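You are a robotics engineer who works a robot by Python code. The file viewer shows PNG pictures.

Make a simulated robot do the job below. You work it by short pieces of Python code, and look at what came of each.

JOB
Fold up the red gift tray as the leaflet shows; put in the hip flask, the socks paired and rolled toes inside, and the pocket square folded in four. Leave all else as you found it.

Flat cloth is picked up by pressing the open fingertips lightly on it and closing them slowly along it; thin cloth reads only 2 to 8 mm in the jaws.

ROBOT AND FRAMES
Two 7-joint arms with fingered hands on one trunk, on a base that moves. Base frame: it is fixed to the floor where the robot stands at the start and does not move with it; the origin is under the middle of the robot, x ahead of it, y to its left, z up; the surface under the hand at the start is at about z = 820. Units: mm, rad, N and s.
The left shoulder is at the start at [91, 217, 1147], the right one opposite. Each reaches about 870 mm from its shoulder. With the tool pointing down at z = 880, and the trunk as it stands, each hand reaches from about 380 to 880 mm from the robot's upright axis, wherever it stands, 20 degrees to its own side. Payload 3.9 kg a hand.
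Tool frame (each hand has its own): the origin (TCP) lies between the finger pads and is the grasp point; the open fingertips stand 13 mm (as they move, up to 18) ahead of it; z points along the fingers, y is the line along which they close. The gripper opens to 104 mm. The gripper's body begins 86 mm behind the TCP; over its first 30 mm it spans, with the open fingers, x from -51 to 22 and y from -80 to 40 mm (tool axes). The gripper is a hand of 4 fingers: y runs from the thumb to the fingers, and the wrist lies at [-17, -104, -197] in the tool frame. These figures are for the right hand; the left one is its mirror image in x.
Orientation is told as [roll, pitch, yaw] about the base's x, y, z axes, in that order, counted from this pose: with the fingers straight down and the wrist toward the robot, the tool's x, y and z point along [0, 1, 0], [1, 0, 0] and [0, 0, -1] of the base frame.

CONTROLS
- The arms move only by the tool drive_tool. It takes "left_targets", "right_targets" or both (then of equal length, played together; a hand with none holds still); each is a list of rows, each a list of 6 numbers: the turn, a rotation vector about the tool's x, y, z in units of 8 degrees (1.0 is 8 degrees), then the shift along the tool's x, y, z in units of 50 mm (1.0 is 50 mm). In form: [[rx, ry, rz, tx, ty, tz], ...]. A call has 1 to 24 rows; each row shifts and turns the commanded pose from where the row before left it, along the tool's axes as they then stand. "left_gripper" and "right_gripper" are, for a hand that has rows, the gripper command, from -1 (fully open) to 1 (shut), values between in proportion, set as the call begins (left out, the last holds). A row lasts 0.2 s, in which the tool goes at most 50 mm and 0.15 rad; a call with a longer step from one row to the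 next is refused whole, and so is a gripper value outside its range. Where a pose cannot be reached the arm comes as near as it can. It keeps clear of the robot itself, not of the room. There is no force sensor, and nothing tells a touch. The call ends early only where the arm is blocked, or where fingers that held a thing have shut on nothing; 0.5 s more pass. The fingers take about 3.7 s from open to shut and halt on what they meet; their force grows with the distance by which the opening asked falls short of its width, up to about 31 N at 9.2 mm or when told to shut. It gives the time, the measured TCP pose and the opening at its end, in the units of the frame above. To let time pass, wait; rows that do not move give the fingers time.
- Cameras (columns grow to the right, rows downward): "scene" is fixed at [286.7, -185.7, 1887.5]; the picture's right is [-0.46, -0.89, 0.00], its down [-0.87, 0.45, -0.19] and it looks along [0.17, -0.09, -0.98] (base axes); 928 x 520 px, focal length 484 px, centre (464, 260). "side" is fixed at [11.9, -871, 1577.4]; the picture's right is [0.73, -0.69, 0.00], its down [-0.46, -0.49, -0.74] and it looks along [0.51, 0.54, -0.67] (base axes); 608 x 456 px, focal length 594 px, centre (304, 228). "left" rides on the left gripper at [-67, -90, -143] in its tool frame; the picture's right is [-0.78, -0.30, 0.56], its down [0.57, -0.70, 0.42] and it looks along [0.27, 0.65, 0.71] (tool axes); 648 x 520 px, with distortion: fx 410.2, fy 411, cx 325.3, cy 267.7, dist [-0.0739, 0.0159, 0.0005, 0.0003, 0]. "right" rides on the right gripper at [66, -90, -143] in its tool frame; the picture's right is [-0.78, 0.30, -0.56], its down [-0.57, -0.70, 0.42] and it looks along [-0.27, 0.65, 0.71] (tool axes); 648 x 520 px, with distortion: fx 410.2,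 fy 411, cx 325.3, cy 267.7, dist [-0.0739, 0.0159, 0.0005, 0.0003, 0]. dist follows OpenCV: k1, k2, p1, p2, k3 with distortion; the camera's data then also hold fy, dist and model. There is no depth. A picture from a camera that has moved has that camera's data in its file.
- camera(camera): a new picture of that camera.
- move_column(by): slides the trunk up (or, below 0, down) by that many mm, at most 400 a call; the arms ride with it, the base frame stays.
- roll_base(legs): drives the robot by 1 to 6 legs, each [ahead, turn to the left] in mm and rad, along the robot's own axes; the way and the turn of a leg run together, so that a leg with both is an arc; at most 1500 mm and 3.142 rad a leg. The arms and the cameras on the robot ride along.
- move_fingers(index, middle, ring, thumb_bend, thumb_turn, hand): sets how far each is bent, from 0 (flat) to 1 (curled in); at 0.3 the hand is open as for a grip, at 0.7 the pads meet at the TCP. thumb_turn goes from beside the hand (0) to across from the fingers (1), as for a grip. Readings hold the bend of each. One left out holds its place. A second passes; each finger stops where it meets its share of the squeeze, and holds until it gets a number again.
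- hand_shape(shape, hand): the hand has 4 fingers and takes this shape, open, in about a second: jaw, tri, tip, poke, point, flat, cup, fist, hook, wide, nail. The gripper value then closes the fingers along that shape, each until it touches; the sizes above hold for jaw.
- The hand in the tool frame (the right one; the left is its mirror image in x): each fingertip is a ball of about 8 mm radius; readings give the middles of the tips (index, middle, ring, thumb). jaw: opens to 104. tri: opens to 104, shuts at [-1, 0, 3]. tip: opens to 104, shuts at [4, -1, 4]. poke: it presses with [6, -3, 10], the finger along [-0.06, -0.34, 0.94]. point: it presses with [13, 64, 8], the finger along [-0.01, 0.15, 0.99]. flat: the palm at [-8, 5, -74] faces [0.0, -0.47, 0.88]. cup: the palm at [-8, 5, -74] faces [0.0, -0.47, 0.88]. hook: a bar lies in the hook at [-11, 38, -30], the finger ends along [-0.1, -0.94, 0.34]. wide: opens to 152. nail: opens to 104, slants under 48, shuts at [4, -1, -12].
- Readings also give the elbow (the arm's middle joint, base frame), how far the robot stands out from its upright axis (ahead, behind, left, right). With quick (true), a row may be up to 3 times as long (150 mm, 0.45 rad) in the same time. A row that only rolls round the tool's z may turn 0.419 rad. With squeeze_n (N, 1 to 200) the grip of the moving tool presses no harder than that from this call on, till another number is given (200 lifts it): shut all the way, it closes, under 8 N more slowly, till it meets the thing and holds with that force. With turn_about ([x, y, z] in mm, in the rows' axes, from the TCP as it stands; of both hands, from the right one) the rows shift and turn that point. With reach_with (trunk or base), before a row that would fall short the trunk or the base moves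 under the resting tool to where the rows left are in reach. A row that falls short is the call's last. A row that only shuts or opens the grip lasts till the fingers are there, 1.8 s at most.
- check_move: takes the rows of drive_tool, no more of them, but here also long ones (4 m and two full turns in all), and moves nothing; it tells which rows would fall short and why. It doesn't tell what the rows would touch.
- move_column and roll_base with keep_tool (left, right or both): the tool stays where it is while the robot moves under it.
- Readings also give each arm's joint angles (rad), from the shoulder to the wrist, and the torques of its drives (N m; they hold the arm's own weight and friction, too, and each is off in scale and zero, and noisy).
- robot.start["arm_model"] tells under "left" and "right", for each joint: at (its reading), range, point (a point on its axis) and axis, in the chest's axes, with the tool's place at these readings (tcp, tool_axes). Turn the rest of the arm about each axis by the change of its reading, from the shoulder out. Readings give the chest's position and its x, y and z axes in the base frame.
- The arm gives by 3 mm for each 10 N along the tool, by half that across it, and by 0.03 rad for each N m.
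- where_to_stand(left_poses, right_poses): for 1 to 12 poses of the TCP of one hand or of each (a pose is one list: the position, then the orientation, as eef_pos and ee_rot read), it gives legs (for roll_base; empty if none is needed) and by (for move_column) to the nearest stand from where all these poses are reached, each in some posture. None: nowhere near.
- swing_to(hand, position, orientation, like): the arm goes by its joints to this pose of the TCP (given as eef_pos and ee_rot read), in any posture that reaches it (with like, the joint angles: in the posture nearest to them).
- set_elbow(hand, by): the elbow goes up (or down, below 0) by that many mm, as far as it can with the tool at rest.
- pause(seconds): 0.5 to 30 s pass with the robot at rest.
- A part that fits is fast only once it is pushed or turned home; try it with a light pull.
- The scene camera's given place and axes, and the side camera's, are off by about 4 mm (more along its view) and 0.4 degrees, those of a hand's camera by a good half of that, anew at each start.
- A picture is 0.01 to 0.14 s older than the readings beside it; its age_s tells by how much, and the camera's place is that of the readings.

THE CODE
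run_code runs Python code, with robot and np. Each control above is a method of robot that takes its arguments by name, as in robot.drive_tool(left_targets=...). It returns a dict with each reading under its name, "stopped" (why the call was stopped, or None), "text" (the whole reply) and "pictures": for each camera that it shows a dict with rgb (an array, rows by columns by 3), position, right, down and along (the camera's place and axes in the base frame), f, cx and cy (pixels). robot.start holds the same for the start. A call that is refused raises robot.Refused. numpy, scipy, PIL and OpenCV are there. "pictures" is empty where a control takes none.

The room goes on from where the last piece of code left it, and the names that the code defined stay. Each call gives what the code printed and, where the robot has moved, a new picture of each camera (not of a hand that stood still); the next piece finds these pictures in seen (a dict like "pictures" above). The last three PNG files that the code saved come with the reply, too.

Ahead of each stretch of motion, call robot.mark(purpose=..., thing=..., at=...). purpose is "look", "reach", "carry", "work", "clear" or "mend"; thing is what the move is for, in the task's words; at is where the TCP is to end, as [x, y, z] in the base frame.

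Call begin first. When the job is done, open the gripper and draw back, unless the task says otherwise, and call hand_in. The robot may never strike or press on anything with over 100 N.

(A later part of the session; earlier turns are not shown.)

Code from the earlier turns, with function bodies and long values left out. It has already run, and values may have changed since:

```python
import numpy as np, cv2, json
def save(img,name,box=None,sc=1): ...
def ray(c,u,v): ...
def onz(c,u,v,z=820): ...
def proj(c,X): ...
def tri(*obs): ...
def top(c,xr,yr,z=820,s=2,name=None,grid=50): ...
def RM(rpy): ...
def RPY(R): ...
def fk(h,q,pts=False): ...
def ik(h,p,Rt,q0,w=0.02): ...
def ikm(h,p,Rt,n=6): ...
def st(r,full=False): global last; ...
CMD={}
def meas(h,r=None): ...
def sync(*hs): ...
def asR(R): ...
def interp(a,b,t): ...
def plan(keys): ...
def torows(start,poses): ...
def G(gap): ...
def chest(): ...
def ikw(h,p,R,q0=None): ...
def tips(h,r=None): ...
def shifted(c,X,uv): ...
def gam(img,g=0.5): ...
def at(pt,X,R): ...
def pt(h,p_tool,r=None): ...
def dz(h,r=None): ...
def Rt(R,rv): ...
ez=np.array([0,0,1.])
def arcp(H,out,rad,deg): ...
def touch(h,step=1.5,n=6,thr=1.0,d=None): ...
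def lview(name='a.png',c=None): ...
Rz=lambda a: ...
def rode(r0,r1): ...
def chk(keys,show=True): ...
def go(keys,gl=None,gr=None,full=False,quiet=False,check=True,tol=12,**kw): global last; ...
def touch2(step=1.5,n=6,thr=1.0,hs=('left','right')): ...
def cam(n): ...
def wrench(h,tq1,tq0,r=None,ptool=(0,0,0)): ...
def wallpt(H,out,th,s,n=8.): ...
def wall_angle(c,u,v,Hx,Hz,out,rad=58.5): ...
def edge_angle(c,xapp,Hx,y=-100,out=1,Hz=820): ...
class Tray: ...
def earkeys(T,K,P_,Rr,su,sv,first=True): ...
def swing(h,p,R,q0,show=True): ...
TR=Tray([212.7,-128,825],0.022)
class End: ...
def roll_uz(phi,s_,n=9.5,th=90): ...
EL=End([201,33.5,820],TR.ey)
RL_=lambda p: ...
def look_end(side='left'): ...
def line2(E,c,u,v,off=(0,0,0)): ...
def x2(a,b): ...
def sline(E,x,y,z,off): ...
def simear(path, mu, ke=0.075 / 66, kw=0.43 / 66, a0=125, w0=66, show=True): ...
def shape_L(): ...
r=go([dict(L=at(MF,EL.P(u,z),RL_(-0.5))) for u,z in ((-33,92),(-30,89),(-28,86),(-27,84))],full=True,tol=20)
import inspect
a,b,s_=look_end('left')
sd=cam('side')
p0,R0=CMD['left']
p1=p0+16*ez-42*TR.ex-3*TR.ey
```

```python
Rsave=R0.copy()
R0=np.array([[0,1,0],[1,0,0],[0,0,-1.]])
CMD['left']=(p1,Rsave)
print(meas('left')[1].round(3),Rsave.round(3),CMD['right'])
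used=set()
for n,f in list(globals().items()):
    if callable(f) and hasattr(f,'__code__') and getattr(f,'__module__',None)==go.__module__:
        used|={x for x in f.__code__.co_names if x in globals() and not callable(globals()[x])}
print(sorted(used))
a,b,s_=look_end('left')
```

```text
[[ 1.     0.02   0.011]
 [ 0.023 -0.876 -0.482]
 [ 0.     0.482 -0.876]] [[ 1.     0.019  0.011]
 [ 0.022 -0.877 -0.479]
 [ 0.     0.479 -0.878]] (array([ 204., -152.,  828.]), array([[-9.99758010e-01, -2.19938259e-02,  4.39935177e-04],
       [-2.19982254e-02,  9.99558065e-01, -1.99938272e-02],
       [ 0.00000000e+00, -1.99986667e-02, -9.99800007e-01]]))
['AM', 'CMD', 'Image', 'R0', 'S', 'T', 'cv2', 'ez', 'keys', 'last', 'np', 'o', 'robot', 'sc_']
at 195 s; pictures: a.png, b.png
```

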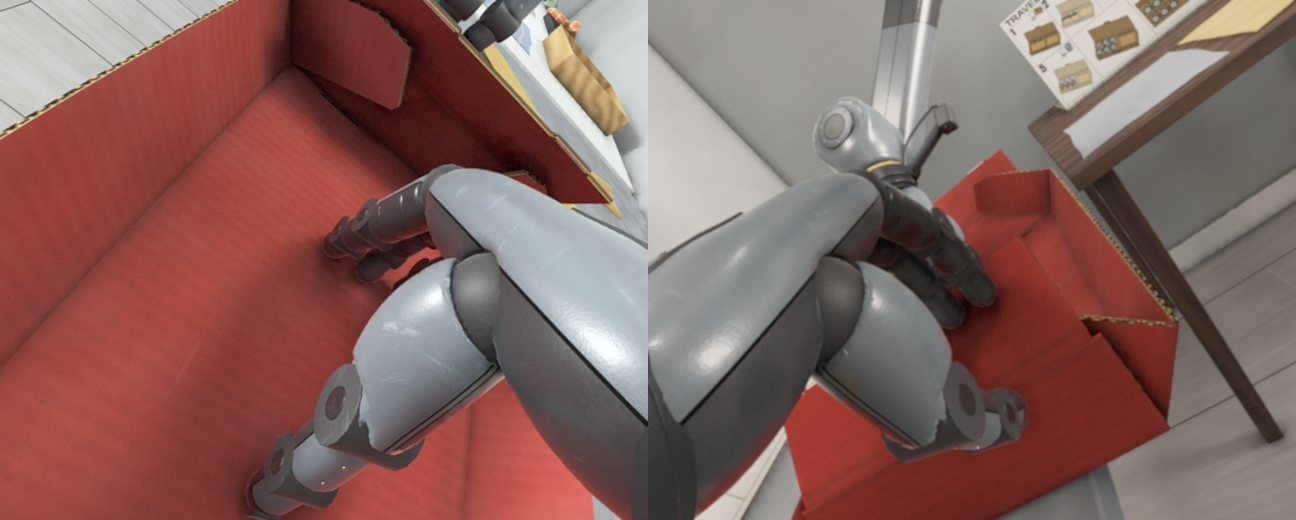

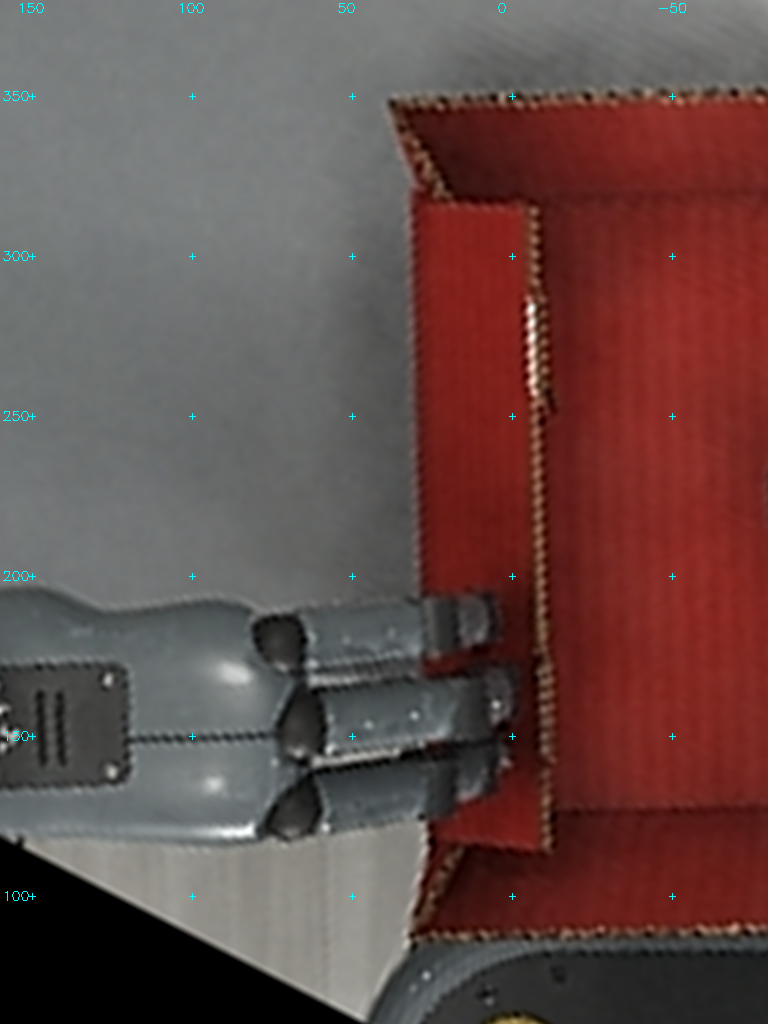

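```python
r=robot.move_fingers(hand='left',index=0,middle=0,ring=0); st(r,True)
uzv=lambda t:(EL.uz(t).tolist(), round(float((t-EL.H)@TR.ex)))
print([uzv(t) for t in tips('left')])
a,b,s_=look_end('left'); sd=cam('side'); save(sd['rgb'],'c.png',box=(0,100,304,400),sc=3)
```

```text
left [147.   28.3 909.8] [-0.002 -0.501 -1.548] fingers gap 96.8 q [ 0.92  1.24 -1.58  1.97 -0.18  0.46  1.07]
    bend [0.15, 0.16, 0.13, 0.56, 1.0] tips [[-15.3, 80.0, -9.6], [11.1, 83.3, -4.4], [36.9, 82.9, -13.4], [-0.8, -29.7, 3.9]] tq [14.2, 4.89, 7.17, 2.89, 0.25, 0.4, 0.37] elb [-26.0, 462.1, 1185.0]
right [ 207.4 -150.1  836.5] [-0.014 -0.019  1.592] jaw gap 96.4 q [ 1.04  1.21 -1.63  1.62 -0.8   0.68  1.58]
    bend [0.3, 0.3, 0.3, 0.35, 0.98] tips [[12.5, 59.4, 3.0], [-11.7, 60.3, 2.2], [-34.9, 58.8, 0.4], [0.1, -61.1, 0.9]] tq [6.05, 4.41, 0.36, -1.0, -1.45, -0.04, 0.01] elb [-2.0, -451.0, 1199.9]
base [-262.3, -3.5, 0.004] chest [-266.3, -1.1, 1226.3] t 198.5
[([-69.6, 136.7], -69), ([-75.0, 133.6], -43), ([-70.3, 141.3], -17), ([20.2, 72.1], -55)]
at 200 s; pictures: scene, left, side, a.png, b.png, c.png
```

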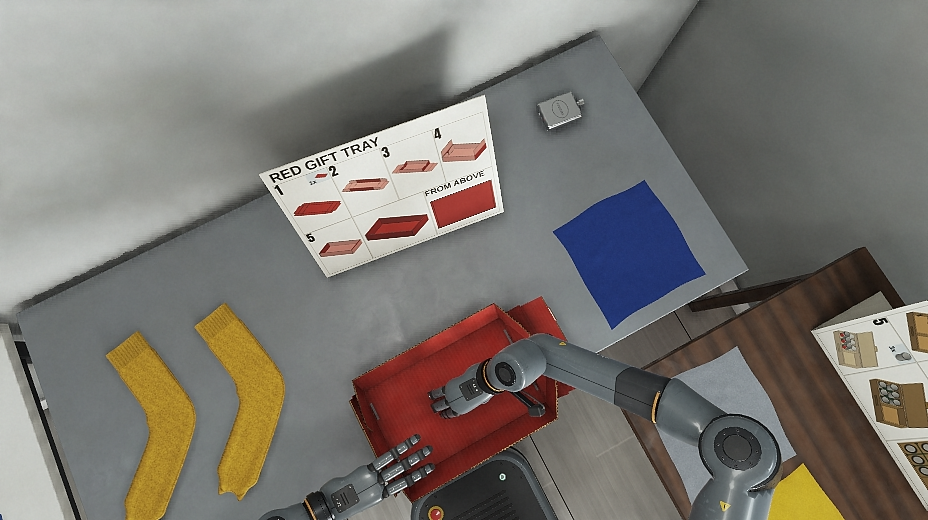

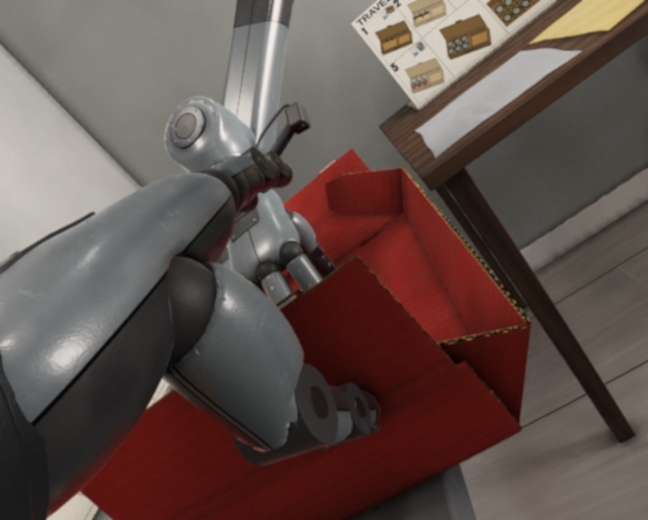

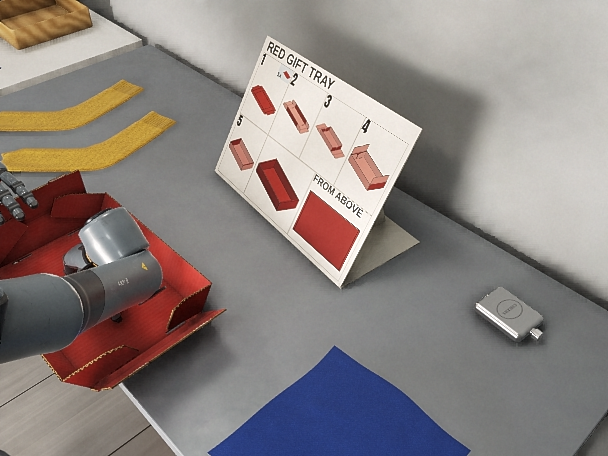

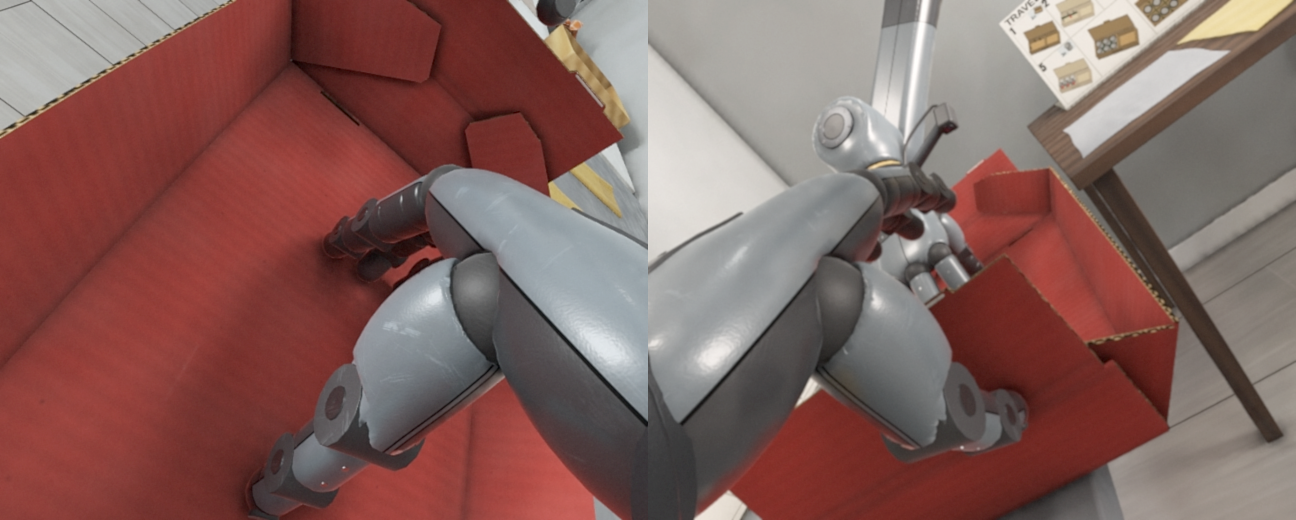

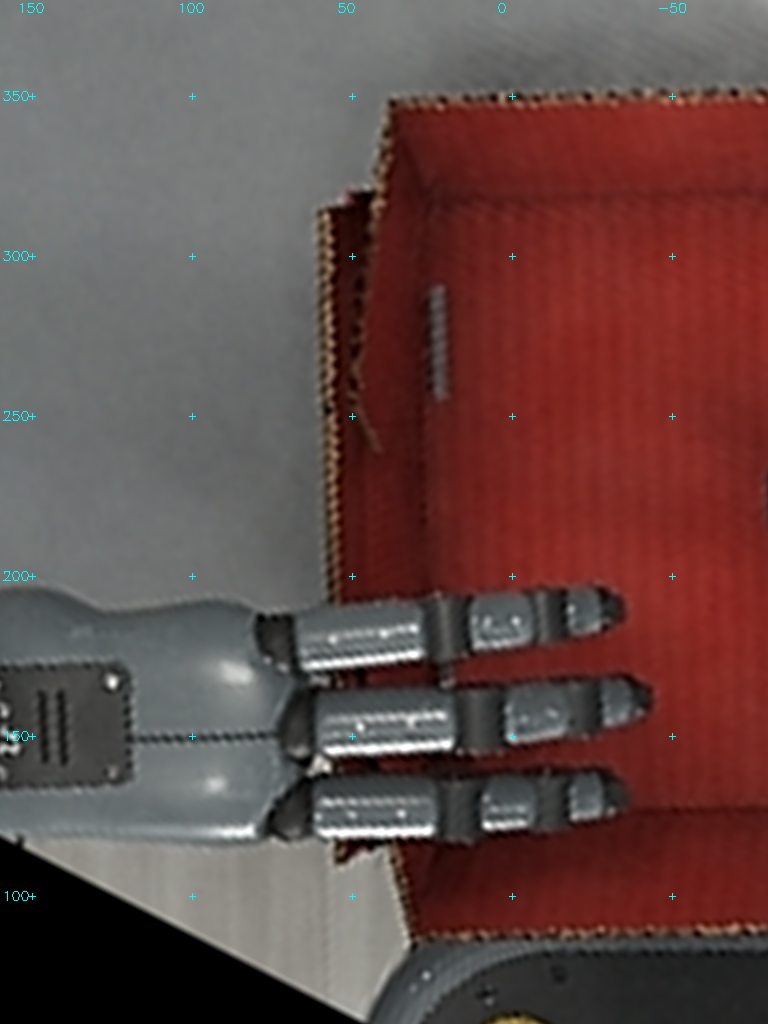

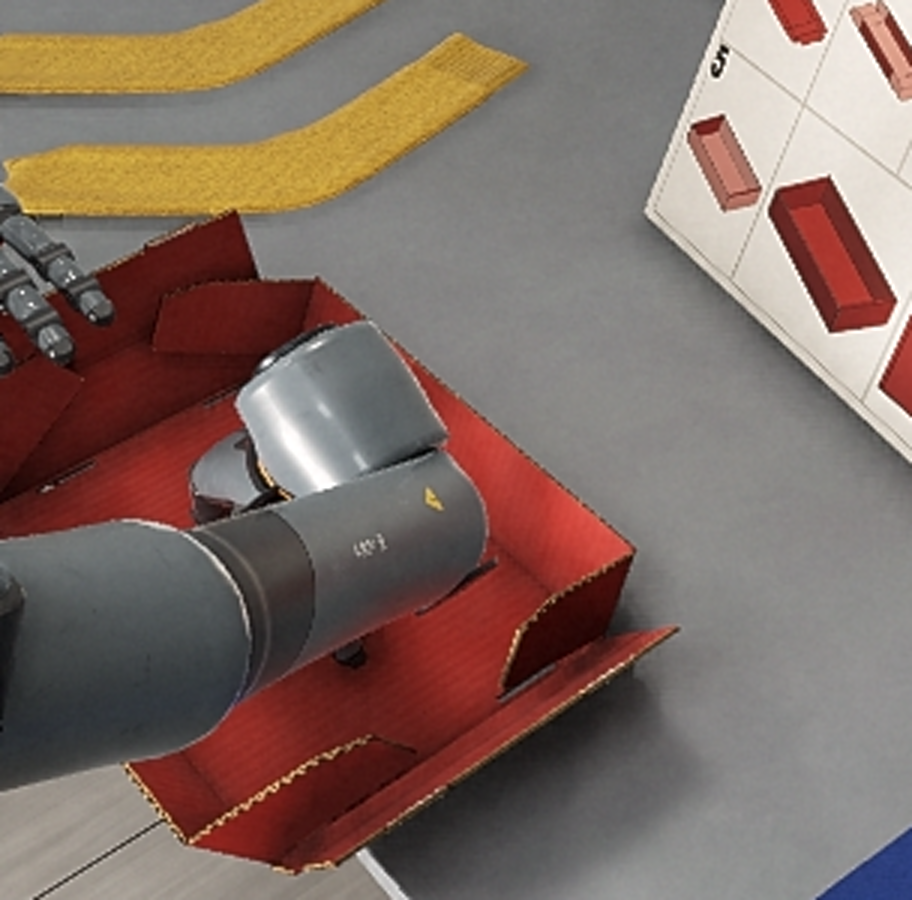

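```python
r=robot.camera(camera='right'); a=r['pictures']['right']; print([k for k in r.keys()][:40])
if 'left_bend' in r: st(r,True); print([uzv(t) for t in tips('left')])
save(gam(a['rgb'],0.6),'a.png',box=(220,0,648,260),sc=3)
save(gam(s_['rgb'],0.7),'b.png',box=(335,360,455,520),sc=6)
b=cam('left'); save(gam(b['rgb'],0.6),'c.png',box=(150,120,600,470),sc=2.5)
```

```text
['stopped', 'text', 'taken', 'pictures']
at 202 s; pictures: a.png, b.png, c.png
```

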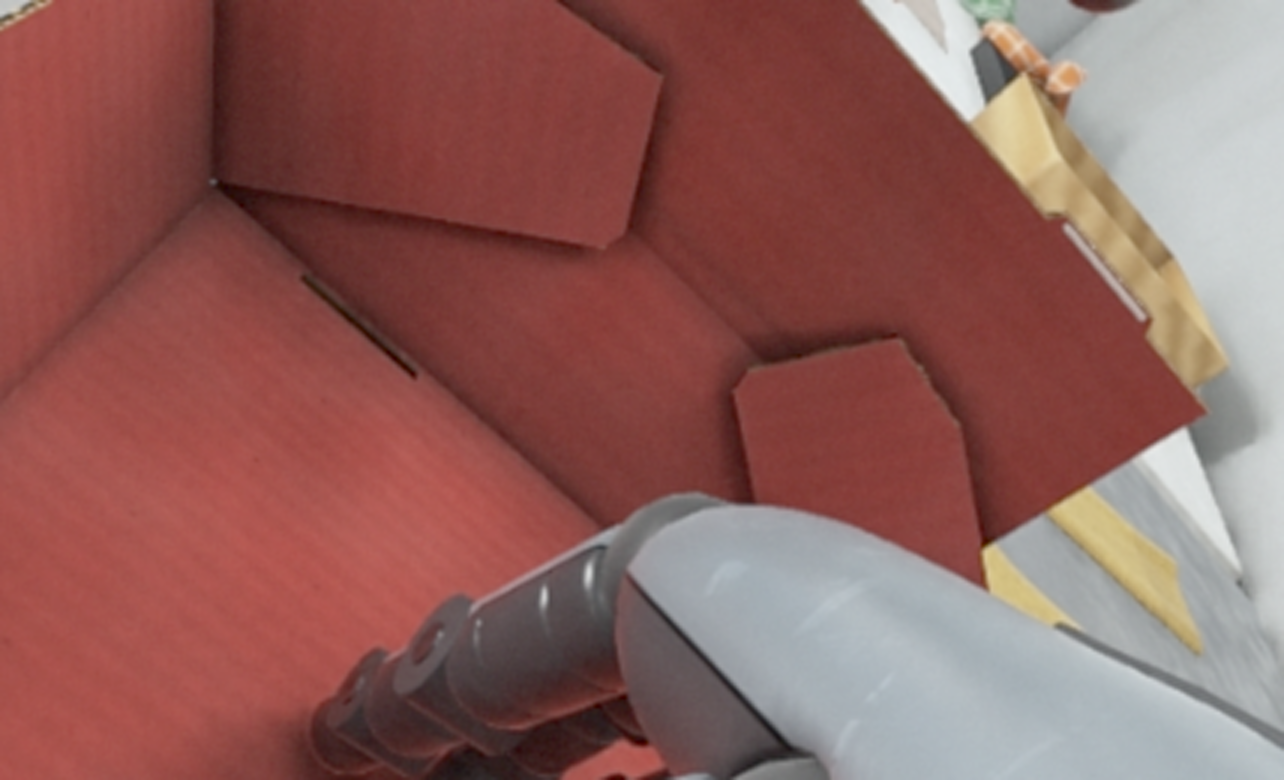

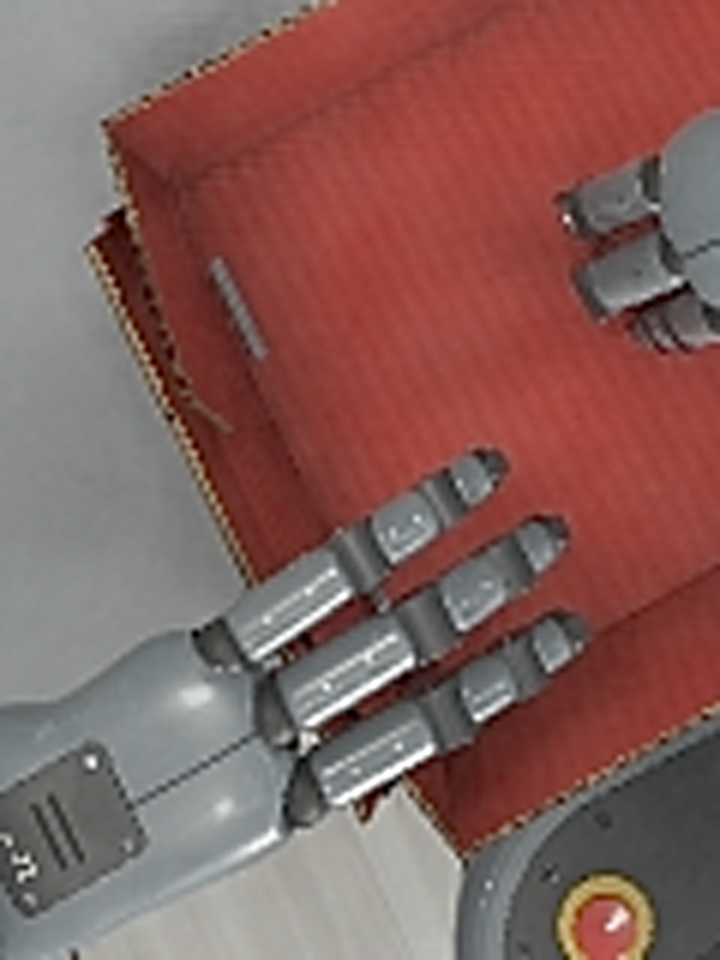

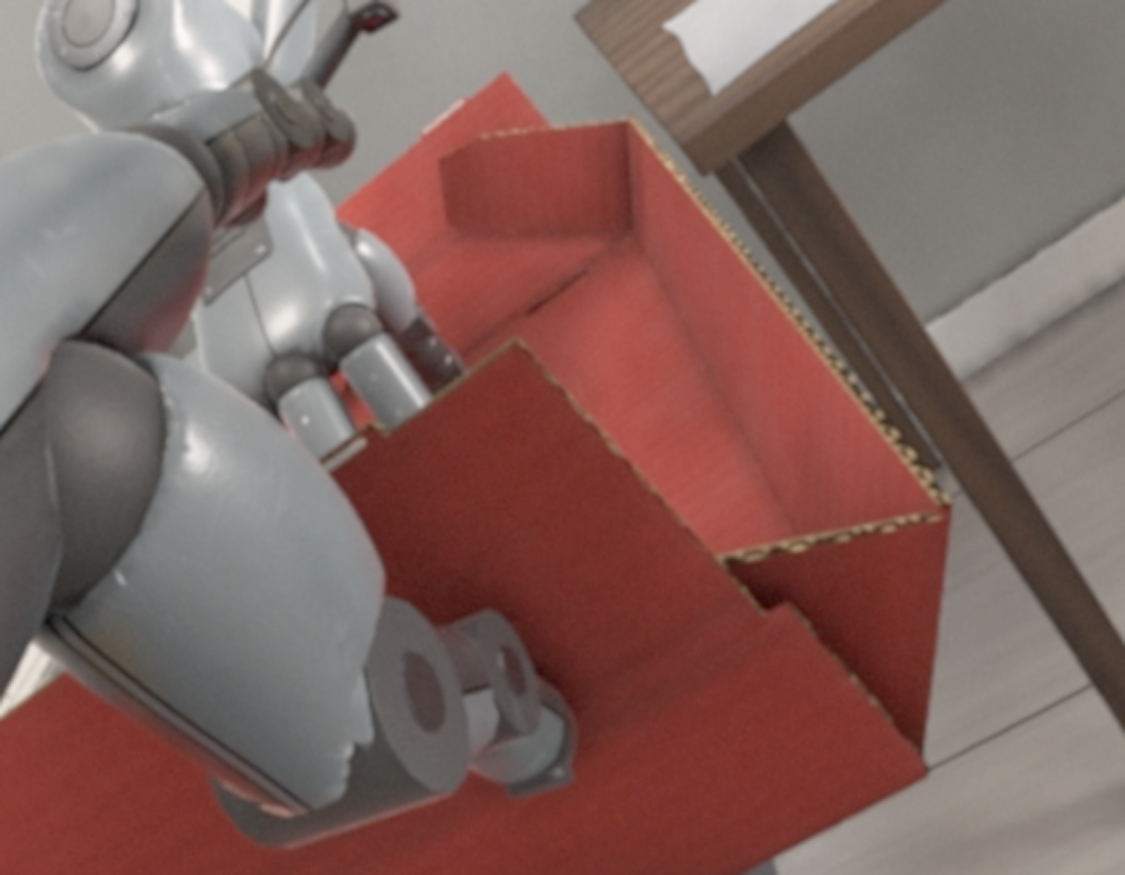

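```python
def onplane(c,u,v,P0,nrm):
    o_,d=ray(c,u,v); return o_+d*((P0-o_)@nrm)/(d@nrm)
def tuvz(X): D=X-TR.C; return np.array([D@TR.ey-168.5,D@TR.ex,D[2]]).round(1)
pa=lambda x,y:(220+x/3,y/3)
print('corner on floor',tuvz(onz(a,*pa(213,182),828)),'slot',tuvz(onz(a,*pa(303,277),828)),tuvz(onz(a,*pa(416,377),828)))
for nm,xy,uu in [('near bot',(605,247),5),('near tip',(661,76),7),('far bot',(735,388),5),('far tip',(901,339),7),('far corner',(960,428),5),('flap corner',(1207,410),3),('A',(700,300),10)]:
    print(nm,tuvz(onplane(a,*pa(*xy),TR.P(168.5+uu,0),TR.ey)))
pb=lambda x,y:(335+x/6,360+y/6)
print('flap far corner tri',tri((a,*pa(1207,410)),(s_,*pb(88,243))))
X,e=tri((a,*pa(1207,410)),(s_,*pb(88,243))); print(tuvz(X))
for mu in (0.3,0.45,0.6):
    for th in (72,80,88):
        p=[(th,10),(th,40),(th,60),(th,75),(th,90),(88,100),(90,115),(90,140)]
        import types
        src=inspect.getsource(simear).replace('ar=wr=np.radians(69)','ar=np.radians(69); wr=np.radians(w0)').replace('def simear','def simear2'); exec(src)
        print(mu,th,simear2(p,mu,kw=0.43/55,a0=82,w0=61)[1:])
```

```text
corner on floor [ -0.1 -99.2   3. ] slot [ -6.  -69.4   3. ] [ -6.  -33.3   3. ]
near bot [  5.  -21.   53.1]
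near tip [  7.  -37.9  85.6]
far bot [ 5.  25.2 51.1]
far tip [ 7.  42.  84.5]
far corner [ 5.  67.9 81.5]
flap corner [  3.   97.7 121.7]
A [10.   4.6 58.1]
flap far corner tri (array([309.2,  43.9, 946.4]), [3.2, 3.2])
[  1.2 100.3 121.4]
0.3 72 [(72, 40, 'a89 w63 N0.4'), (72, 60, 'a98 w67 N1.3'), (72, 75, 'a106 w73 N2.5'), (72, 90, 'a109 w83 N3.7'), (88, 100, 'a109 w85 N2.9'), (90, 115, 'a90 w61 N0.0'), (90, 140, 'a90 w61 N0.0')]
0.3 80 [(80, 40, 'a93 w63 N0.6'), (80, 60, 'a102 w66 N1.3'), (80, 75, 'a108 w72 N2.5'), (80, 90, 'a112 w81 N3.8'), (88, 100, 'a114 w86 N3.2'), (90, 115, 'a90 w61 N0.0'), (90, 140, 'a90 w61 N0.0')]
0.3 88 [(88, 40, 'a99 w63 N0.7'), (88, 60, 'a106 w67 N1.4'), (88, 75, 'a112 w72 N2.5'), (88, 90, 'a116 w80 N3.9'), (88, 100, 'a112 w86 N3.2'), (90, 115, 'a90 w61 N0.0'), (90, 140, 'a90 w61 N0.0')]
0.45 72 [(72, 40, 'a89 w63 N0.5'), (72, 60, 'a97 w67 N1.7'), (72, 75, 'a105 w73 N3.2'), (72, 90, 'a109 w83 N4.6'), (88, 100, 'a118 w87 N3.1'), (90, 115, 'a90 w70 N0.0'), (90, 140, 'a90 w61 N0.0')]
0.45 80 [(80, 40, 'a93 w63 N0.7'), (80, 60, 'a101 w67 N1.6'), (80, 75, 'a108 w72 N3.1'), (80, 90, 'a112 w81 N4.7'), (88, 100, 'a118 w86 N5.3'), (90, 115, 'a90 w70 N0.0'), (90, 140, 'a90 w61 N0.0')]
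0.45 88 [(88, 40, 'a99 w63 N0.8'), (88, 60, 'a106 w67 N1.7'), (88, 75, 'a112 w72 N3.1'), (88, 90, 'a116 w80 N4.9'), (88, 100, 'a116 w86 N5.1'), (90, 115, 'a90 w67 N0.0'), (90, 140, 'a90 w61 N0.0')]
0.6 72 [(72, 40, 'a89 w63 N0.5'), (72, 60, 'a97 w67 N2.2'), (72, 75, 'a104 w73 N4.3'), (72, 90, 'a108 w82 N5.8'), (88, 100, 'a119 w87 N2.7'), (90, 115, 'a118 w92 N24.6'), (90, 140, 'a90 w61 N0.0')]
0.6 80 [(80, 40, 'a93 w63 N0.8'), (80, 60, 'a101 w67 N2.1'), (80, 75, 'a107 w72 N4.1'), (80, 90, 'a111 w81 N6.1'), (88, 100, 'a118 w86 N7.1'), (90, 115, 'a117 w92 N21.0'), (90, 140, 'a90 w61 N0.0')]
0.6 88 [(88, 40, 'a99 w63 N0.9'), (88, 60, 'a106 w67 N2.0'), (88, 75, 'a112 w72 N4.0'), (88, 90, 'a116 w80 N6.5'), (88, 100, 'a117 w86 N6.9'), (90, 115, 'a115 w92 N16.3'), (90, 140, 'a90 w61 N0.0')]
at 202 s; pictures: none, as the robot has not moved
```

```python
pL,RLf=CMD['left']
p2=pL-24*ez+9*TR.ex-3*TR.ey
robot.mark(purpose='work',thing='red gift tray, left inner wall',at=(p2-70*ez-55*TR.ey).round(0).tolist())
r=go([dict(L=(p2,RLf),v=12)],full=True)
print([uzv(t) for t in tips('left')]); tq_free=r['left_joint torques']
a,b,s_=look_end('left'); sd=cam('side'); save(gam(sd['rgb'],0.7),'c.png',box=(0,100,200,300),sc=4.5)
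```

```text
left [156.5  26.  886.1] [-0.002 -0.503 -1.548] err [-0.7 -0.3 -0.1] [-0.003  0.002 -0.   ] gap 114.5 q [ 0.88  1.18 -1.58  1.89 -0.17  0.48  1.03]
    bend [0.01, 0.0, 0.0, 0.6, 1.0] tips [[-16.3, 95.1, -23.8], [10.5, 104.5, -18.5], [39.9, 96.8, -24.0], [0.3, -30.9, 3.0]] tq [14.27, 4.52, 7.79, 3.12, 0.25, 0.45, 0.32]
[([-78.4, 132.8], -61), ([-89.2, 132.7], -34), ([-79.7, 133.7], -5), ([19.1, 48.6], -44)]
at 205 s; pictures: scene, left, side, a.png, b.png, c.png
```

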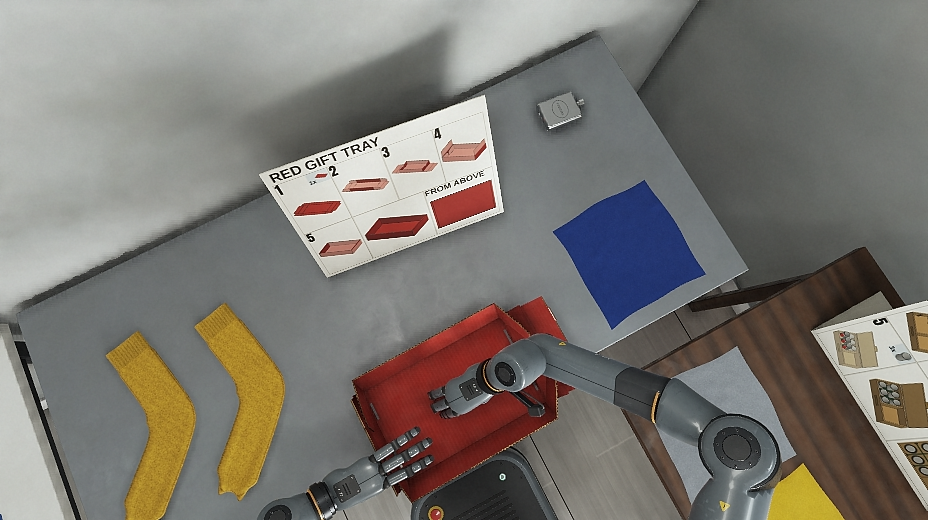

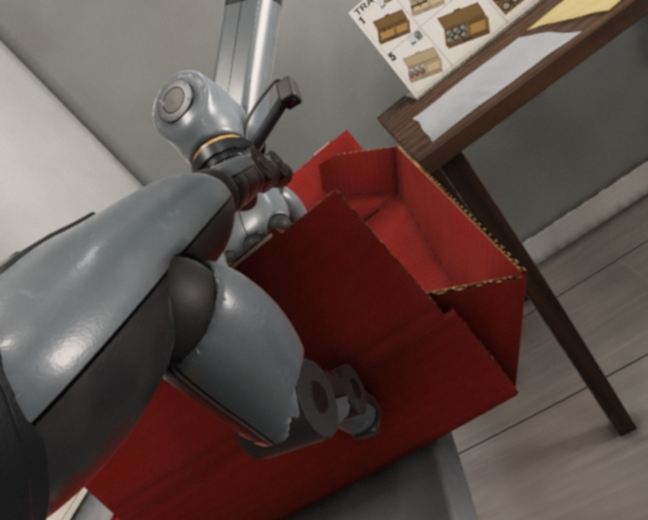

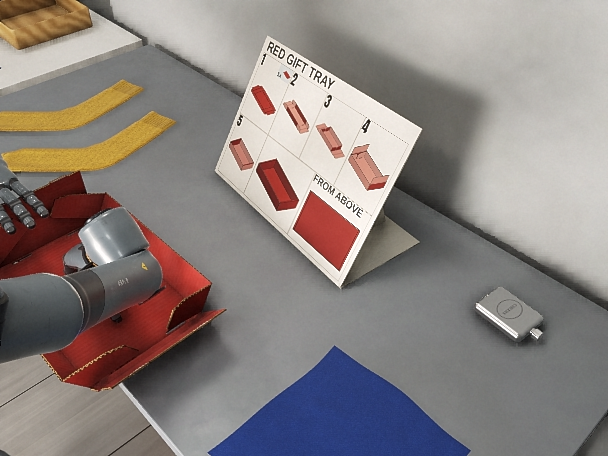

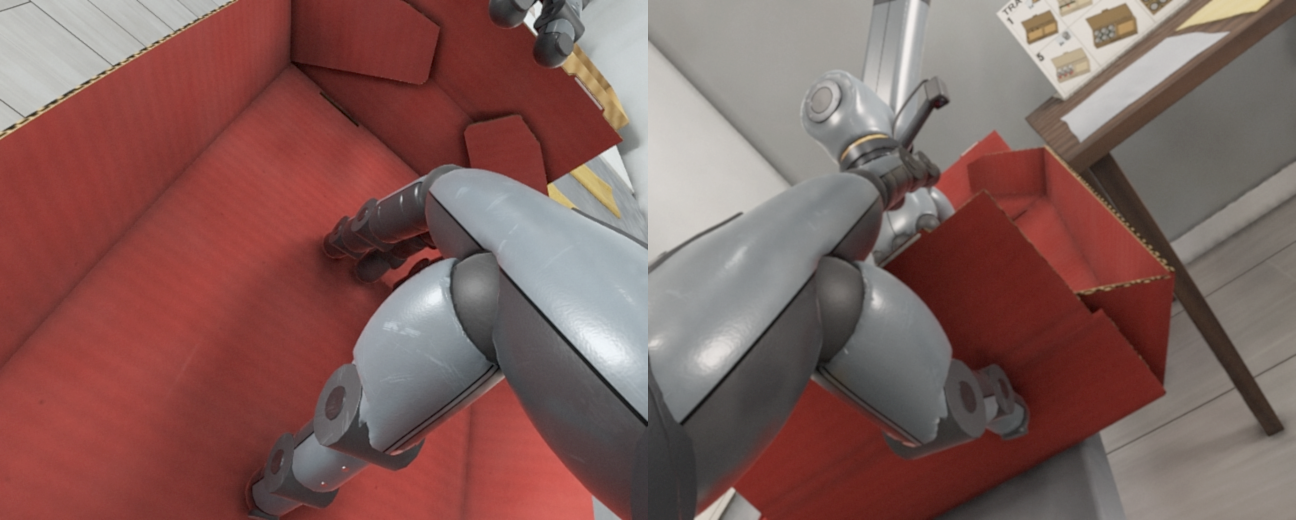

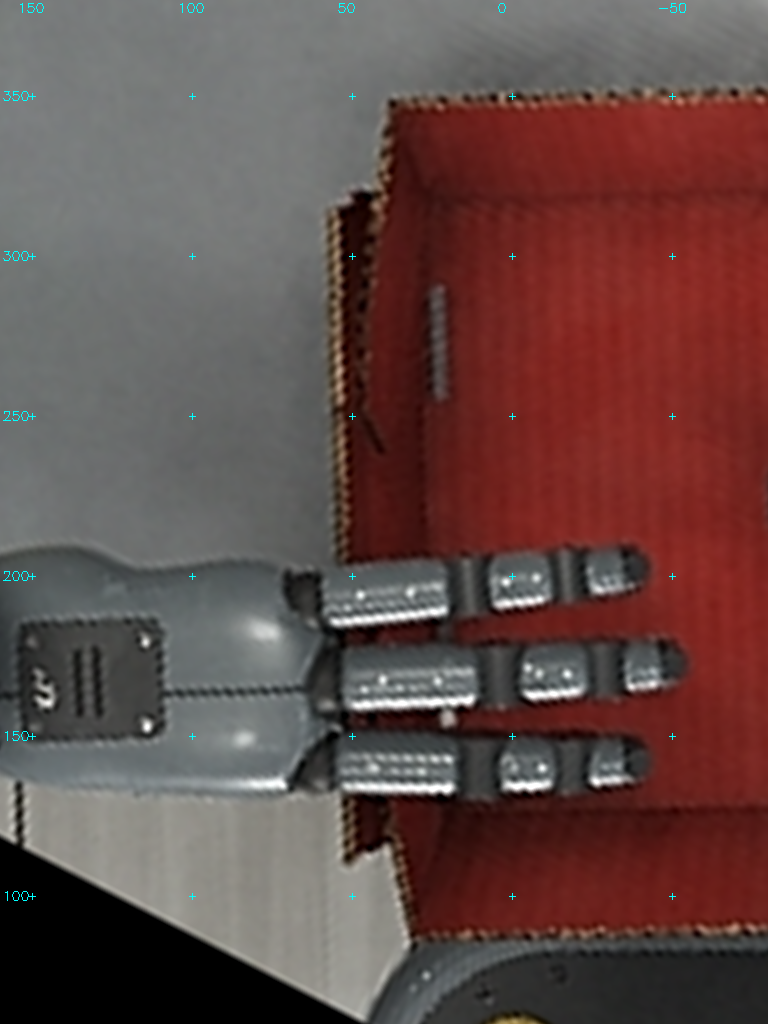

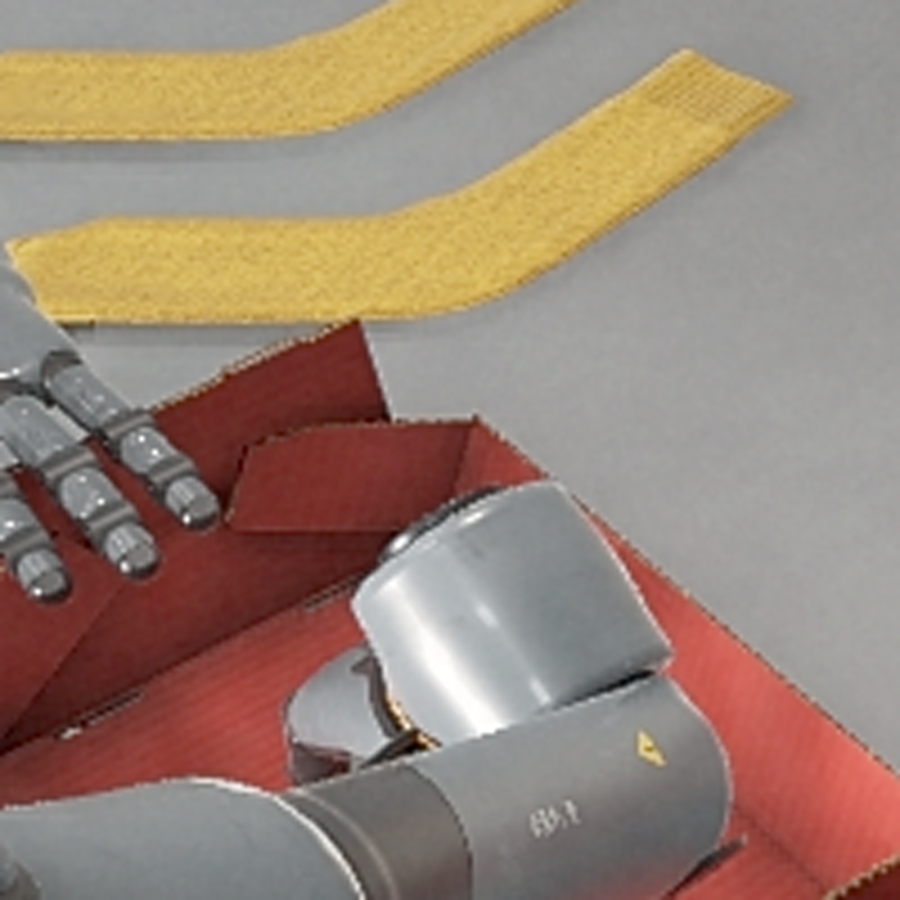

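```python
p3=p2-13*ez-4*TR.ey
r=go([dict(L=(p3,RLf),v=5)],full=True)
print([uzv(t) for t in tips('left')], wrench('left',r['left_joint torques'],tq_free,ptool=(10,25,-62)))
a,b,s_=look_end('left'); sd=cam('side'); save(gam(sd['rgb'],0.7),'c.png',box=(0,100,200,300),sc=4.5)
```

```text
left [156.6  22.8 873.3] [-0.002 -0.501 -1.548] err [-0.7  0.5  0.1] [-0.001  0.002 -0.   ] gap 115.3 q [ 0.87  1.14 -1.58  1.86 -0.17  0.47  1.01]
    bend [0.01, 0.0, 0.0, 0.6, 1.0] tips [[-16.3, 95.1, -23.8], [10.5, 104.5, -18.5], [39.9, 96.8, -24.0], [-0.5, -31.4, 1.9]] tq [13.89, 4.12, 7.47, 3.38, 0.18, 0.58, 0.31]
[([-81.7, 119.9], -61), ([-92.5, 119.7], -34), ([-83.1, 120.8], -5), ([16.9, 36.6], -45)] (array([0.8, 0.4, 0.3]), 0.22)
at 209 s; pictures: scene, left, side, a.png, b.png, c.png
```

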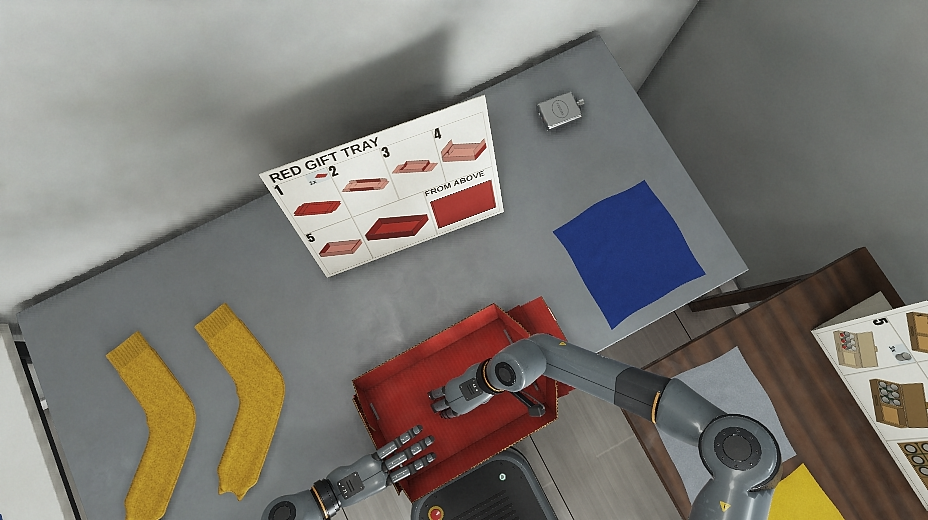

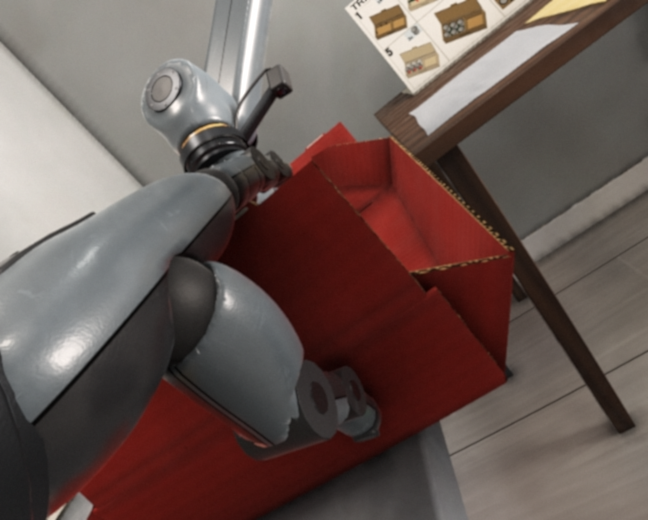

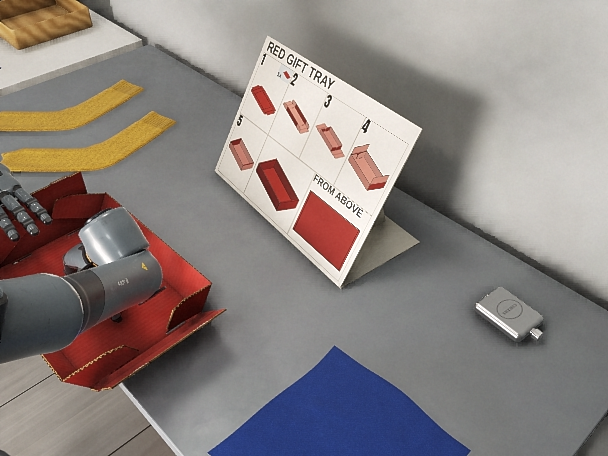

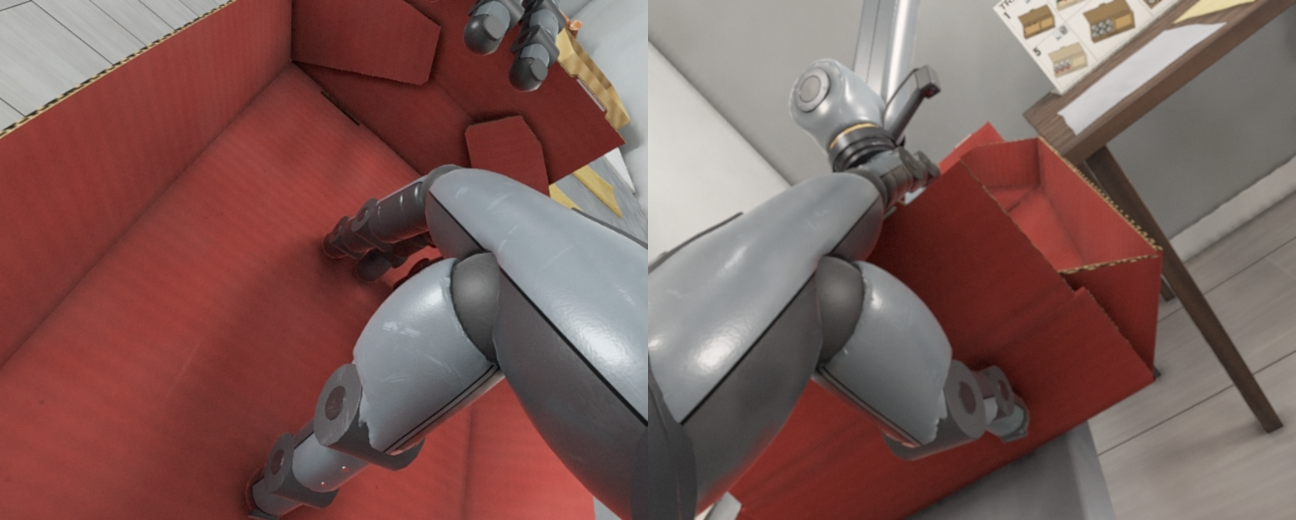

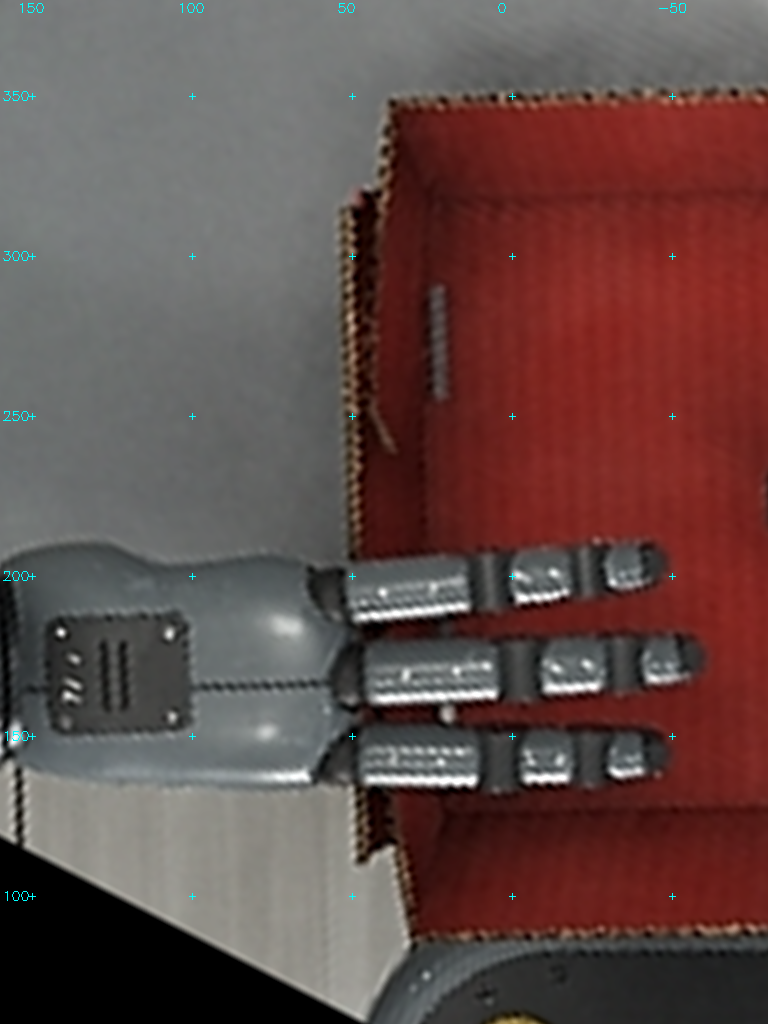

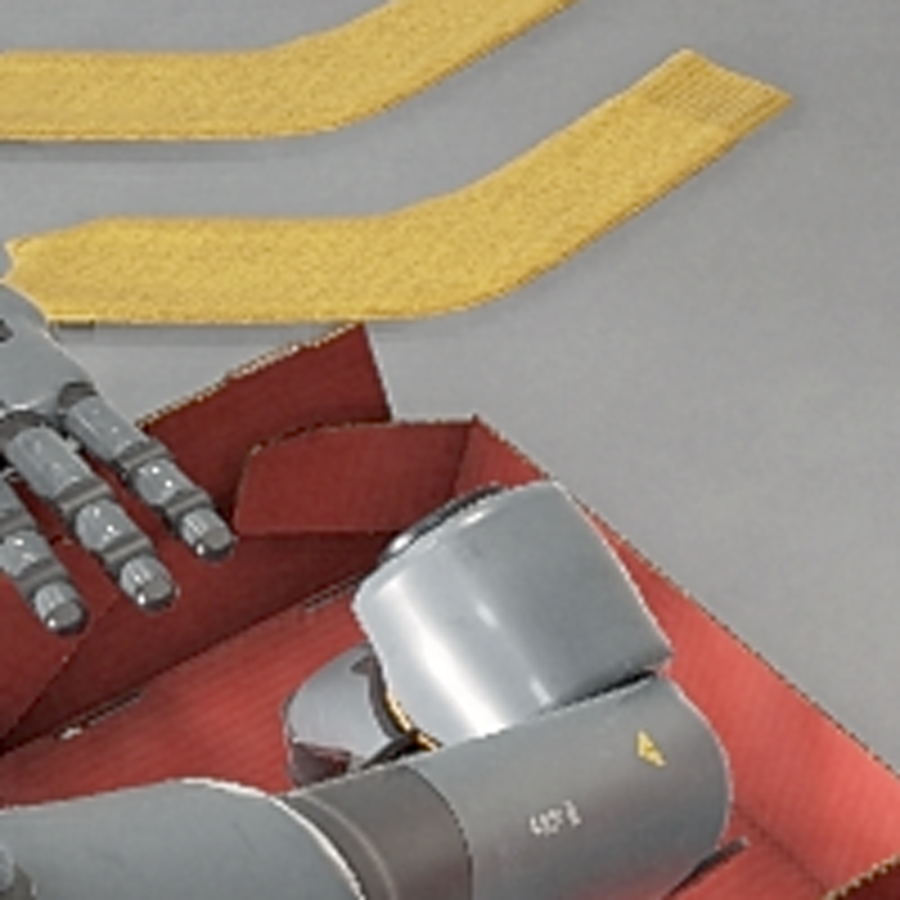

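```python
for k_ in range(3):
    pn=CMD['left'][0]-4*ez-1*TR.ey
    r=go([dict(L=(pn,RLf),v=4)],quiet=True)
    F,res=wrench('left',r['left_joint torques'],tq_free,ptool=(10,25,-62))
    print((meas('left')[0]-pn).round(1),[uzv(t) for t in tips('left')],F,res)
    if abs(F[2])>4 or (meas('left')[0]-pn)[2]>1.2: break
a,b,s_=look_end('left'); sd=cam('side'); save(gam(sd['rgb'],0.7),'c.png',box=(0,100,200,300),sc=4.5)
```

```text
[-0.7  0.5  2.3] [([-82.7, 118.1], -61), ([-93.5, 117.9], -34), ([-84.0, 119.0], -5), ([15.9, 34.8], -45)] [-0.4  3.2  4.5] 0.64
at 212 s; pictures: scene, side, a.png, b.png, c.png
```

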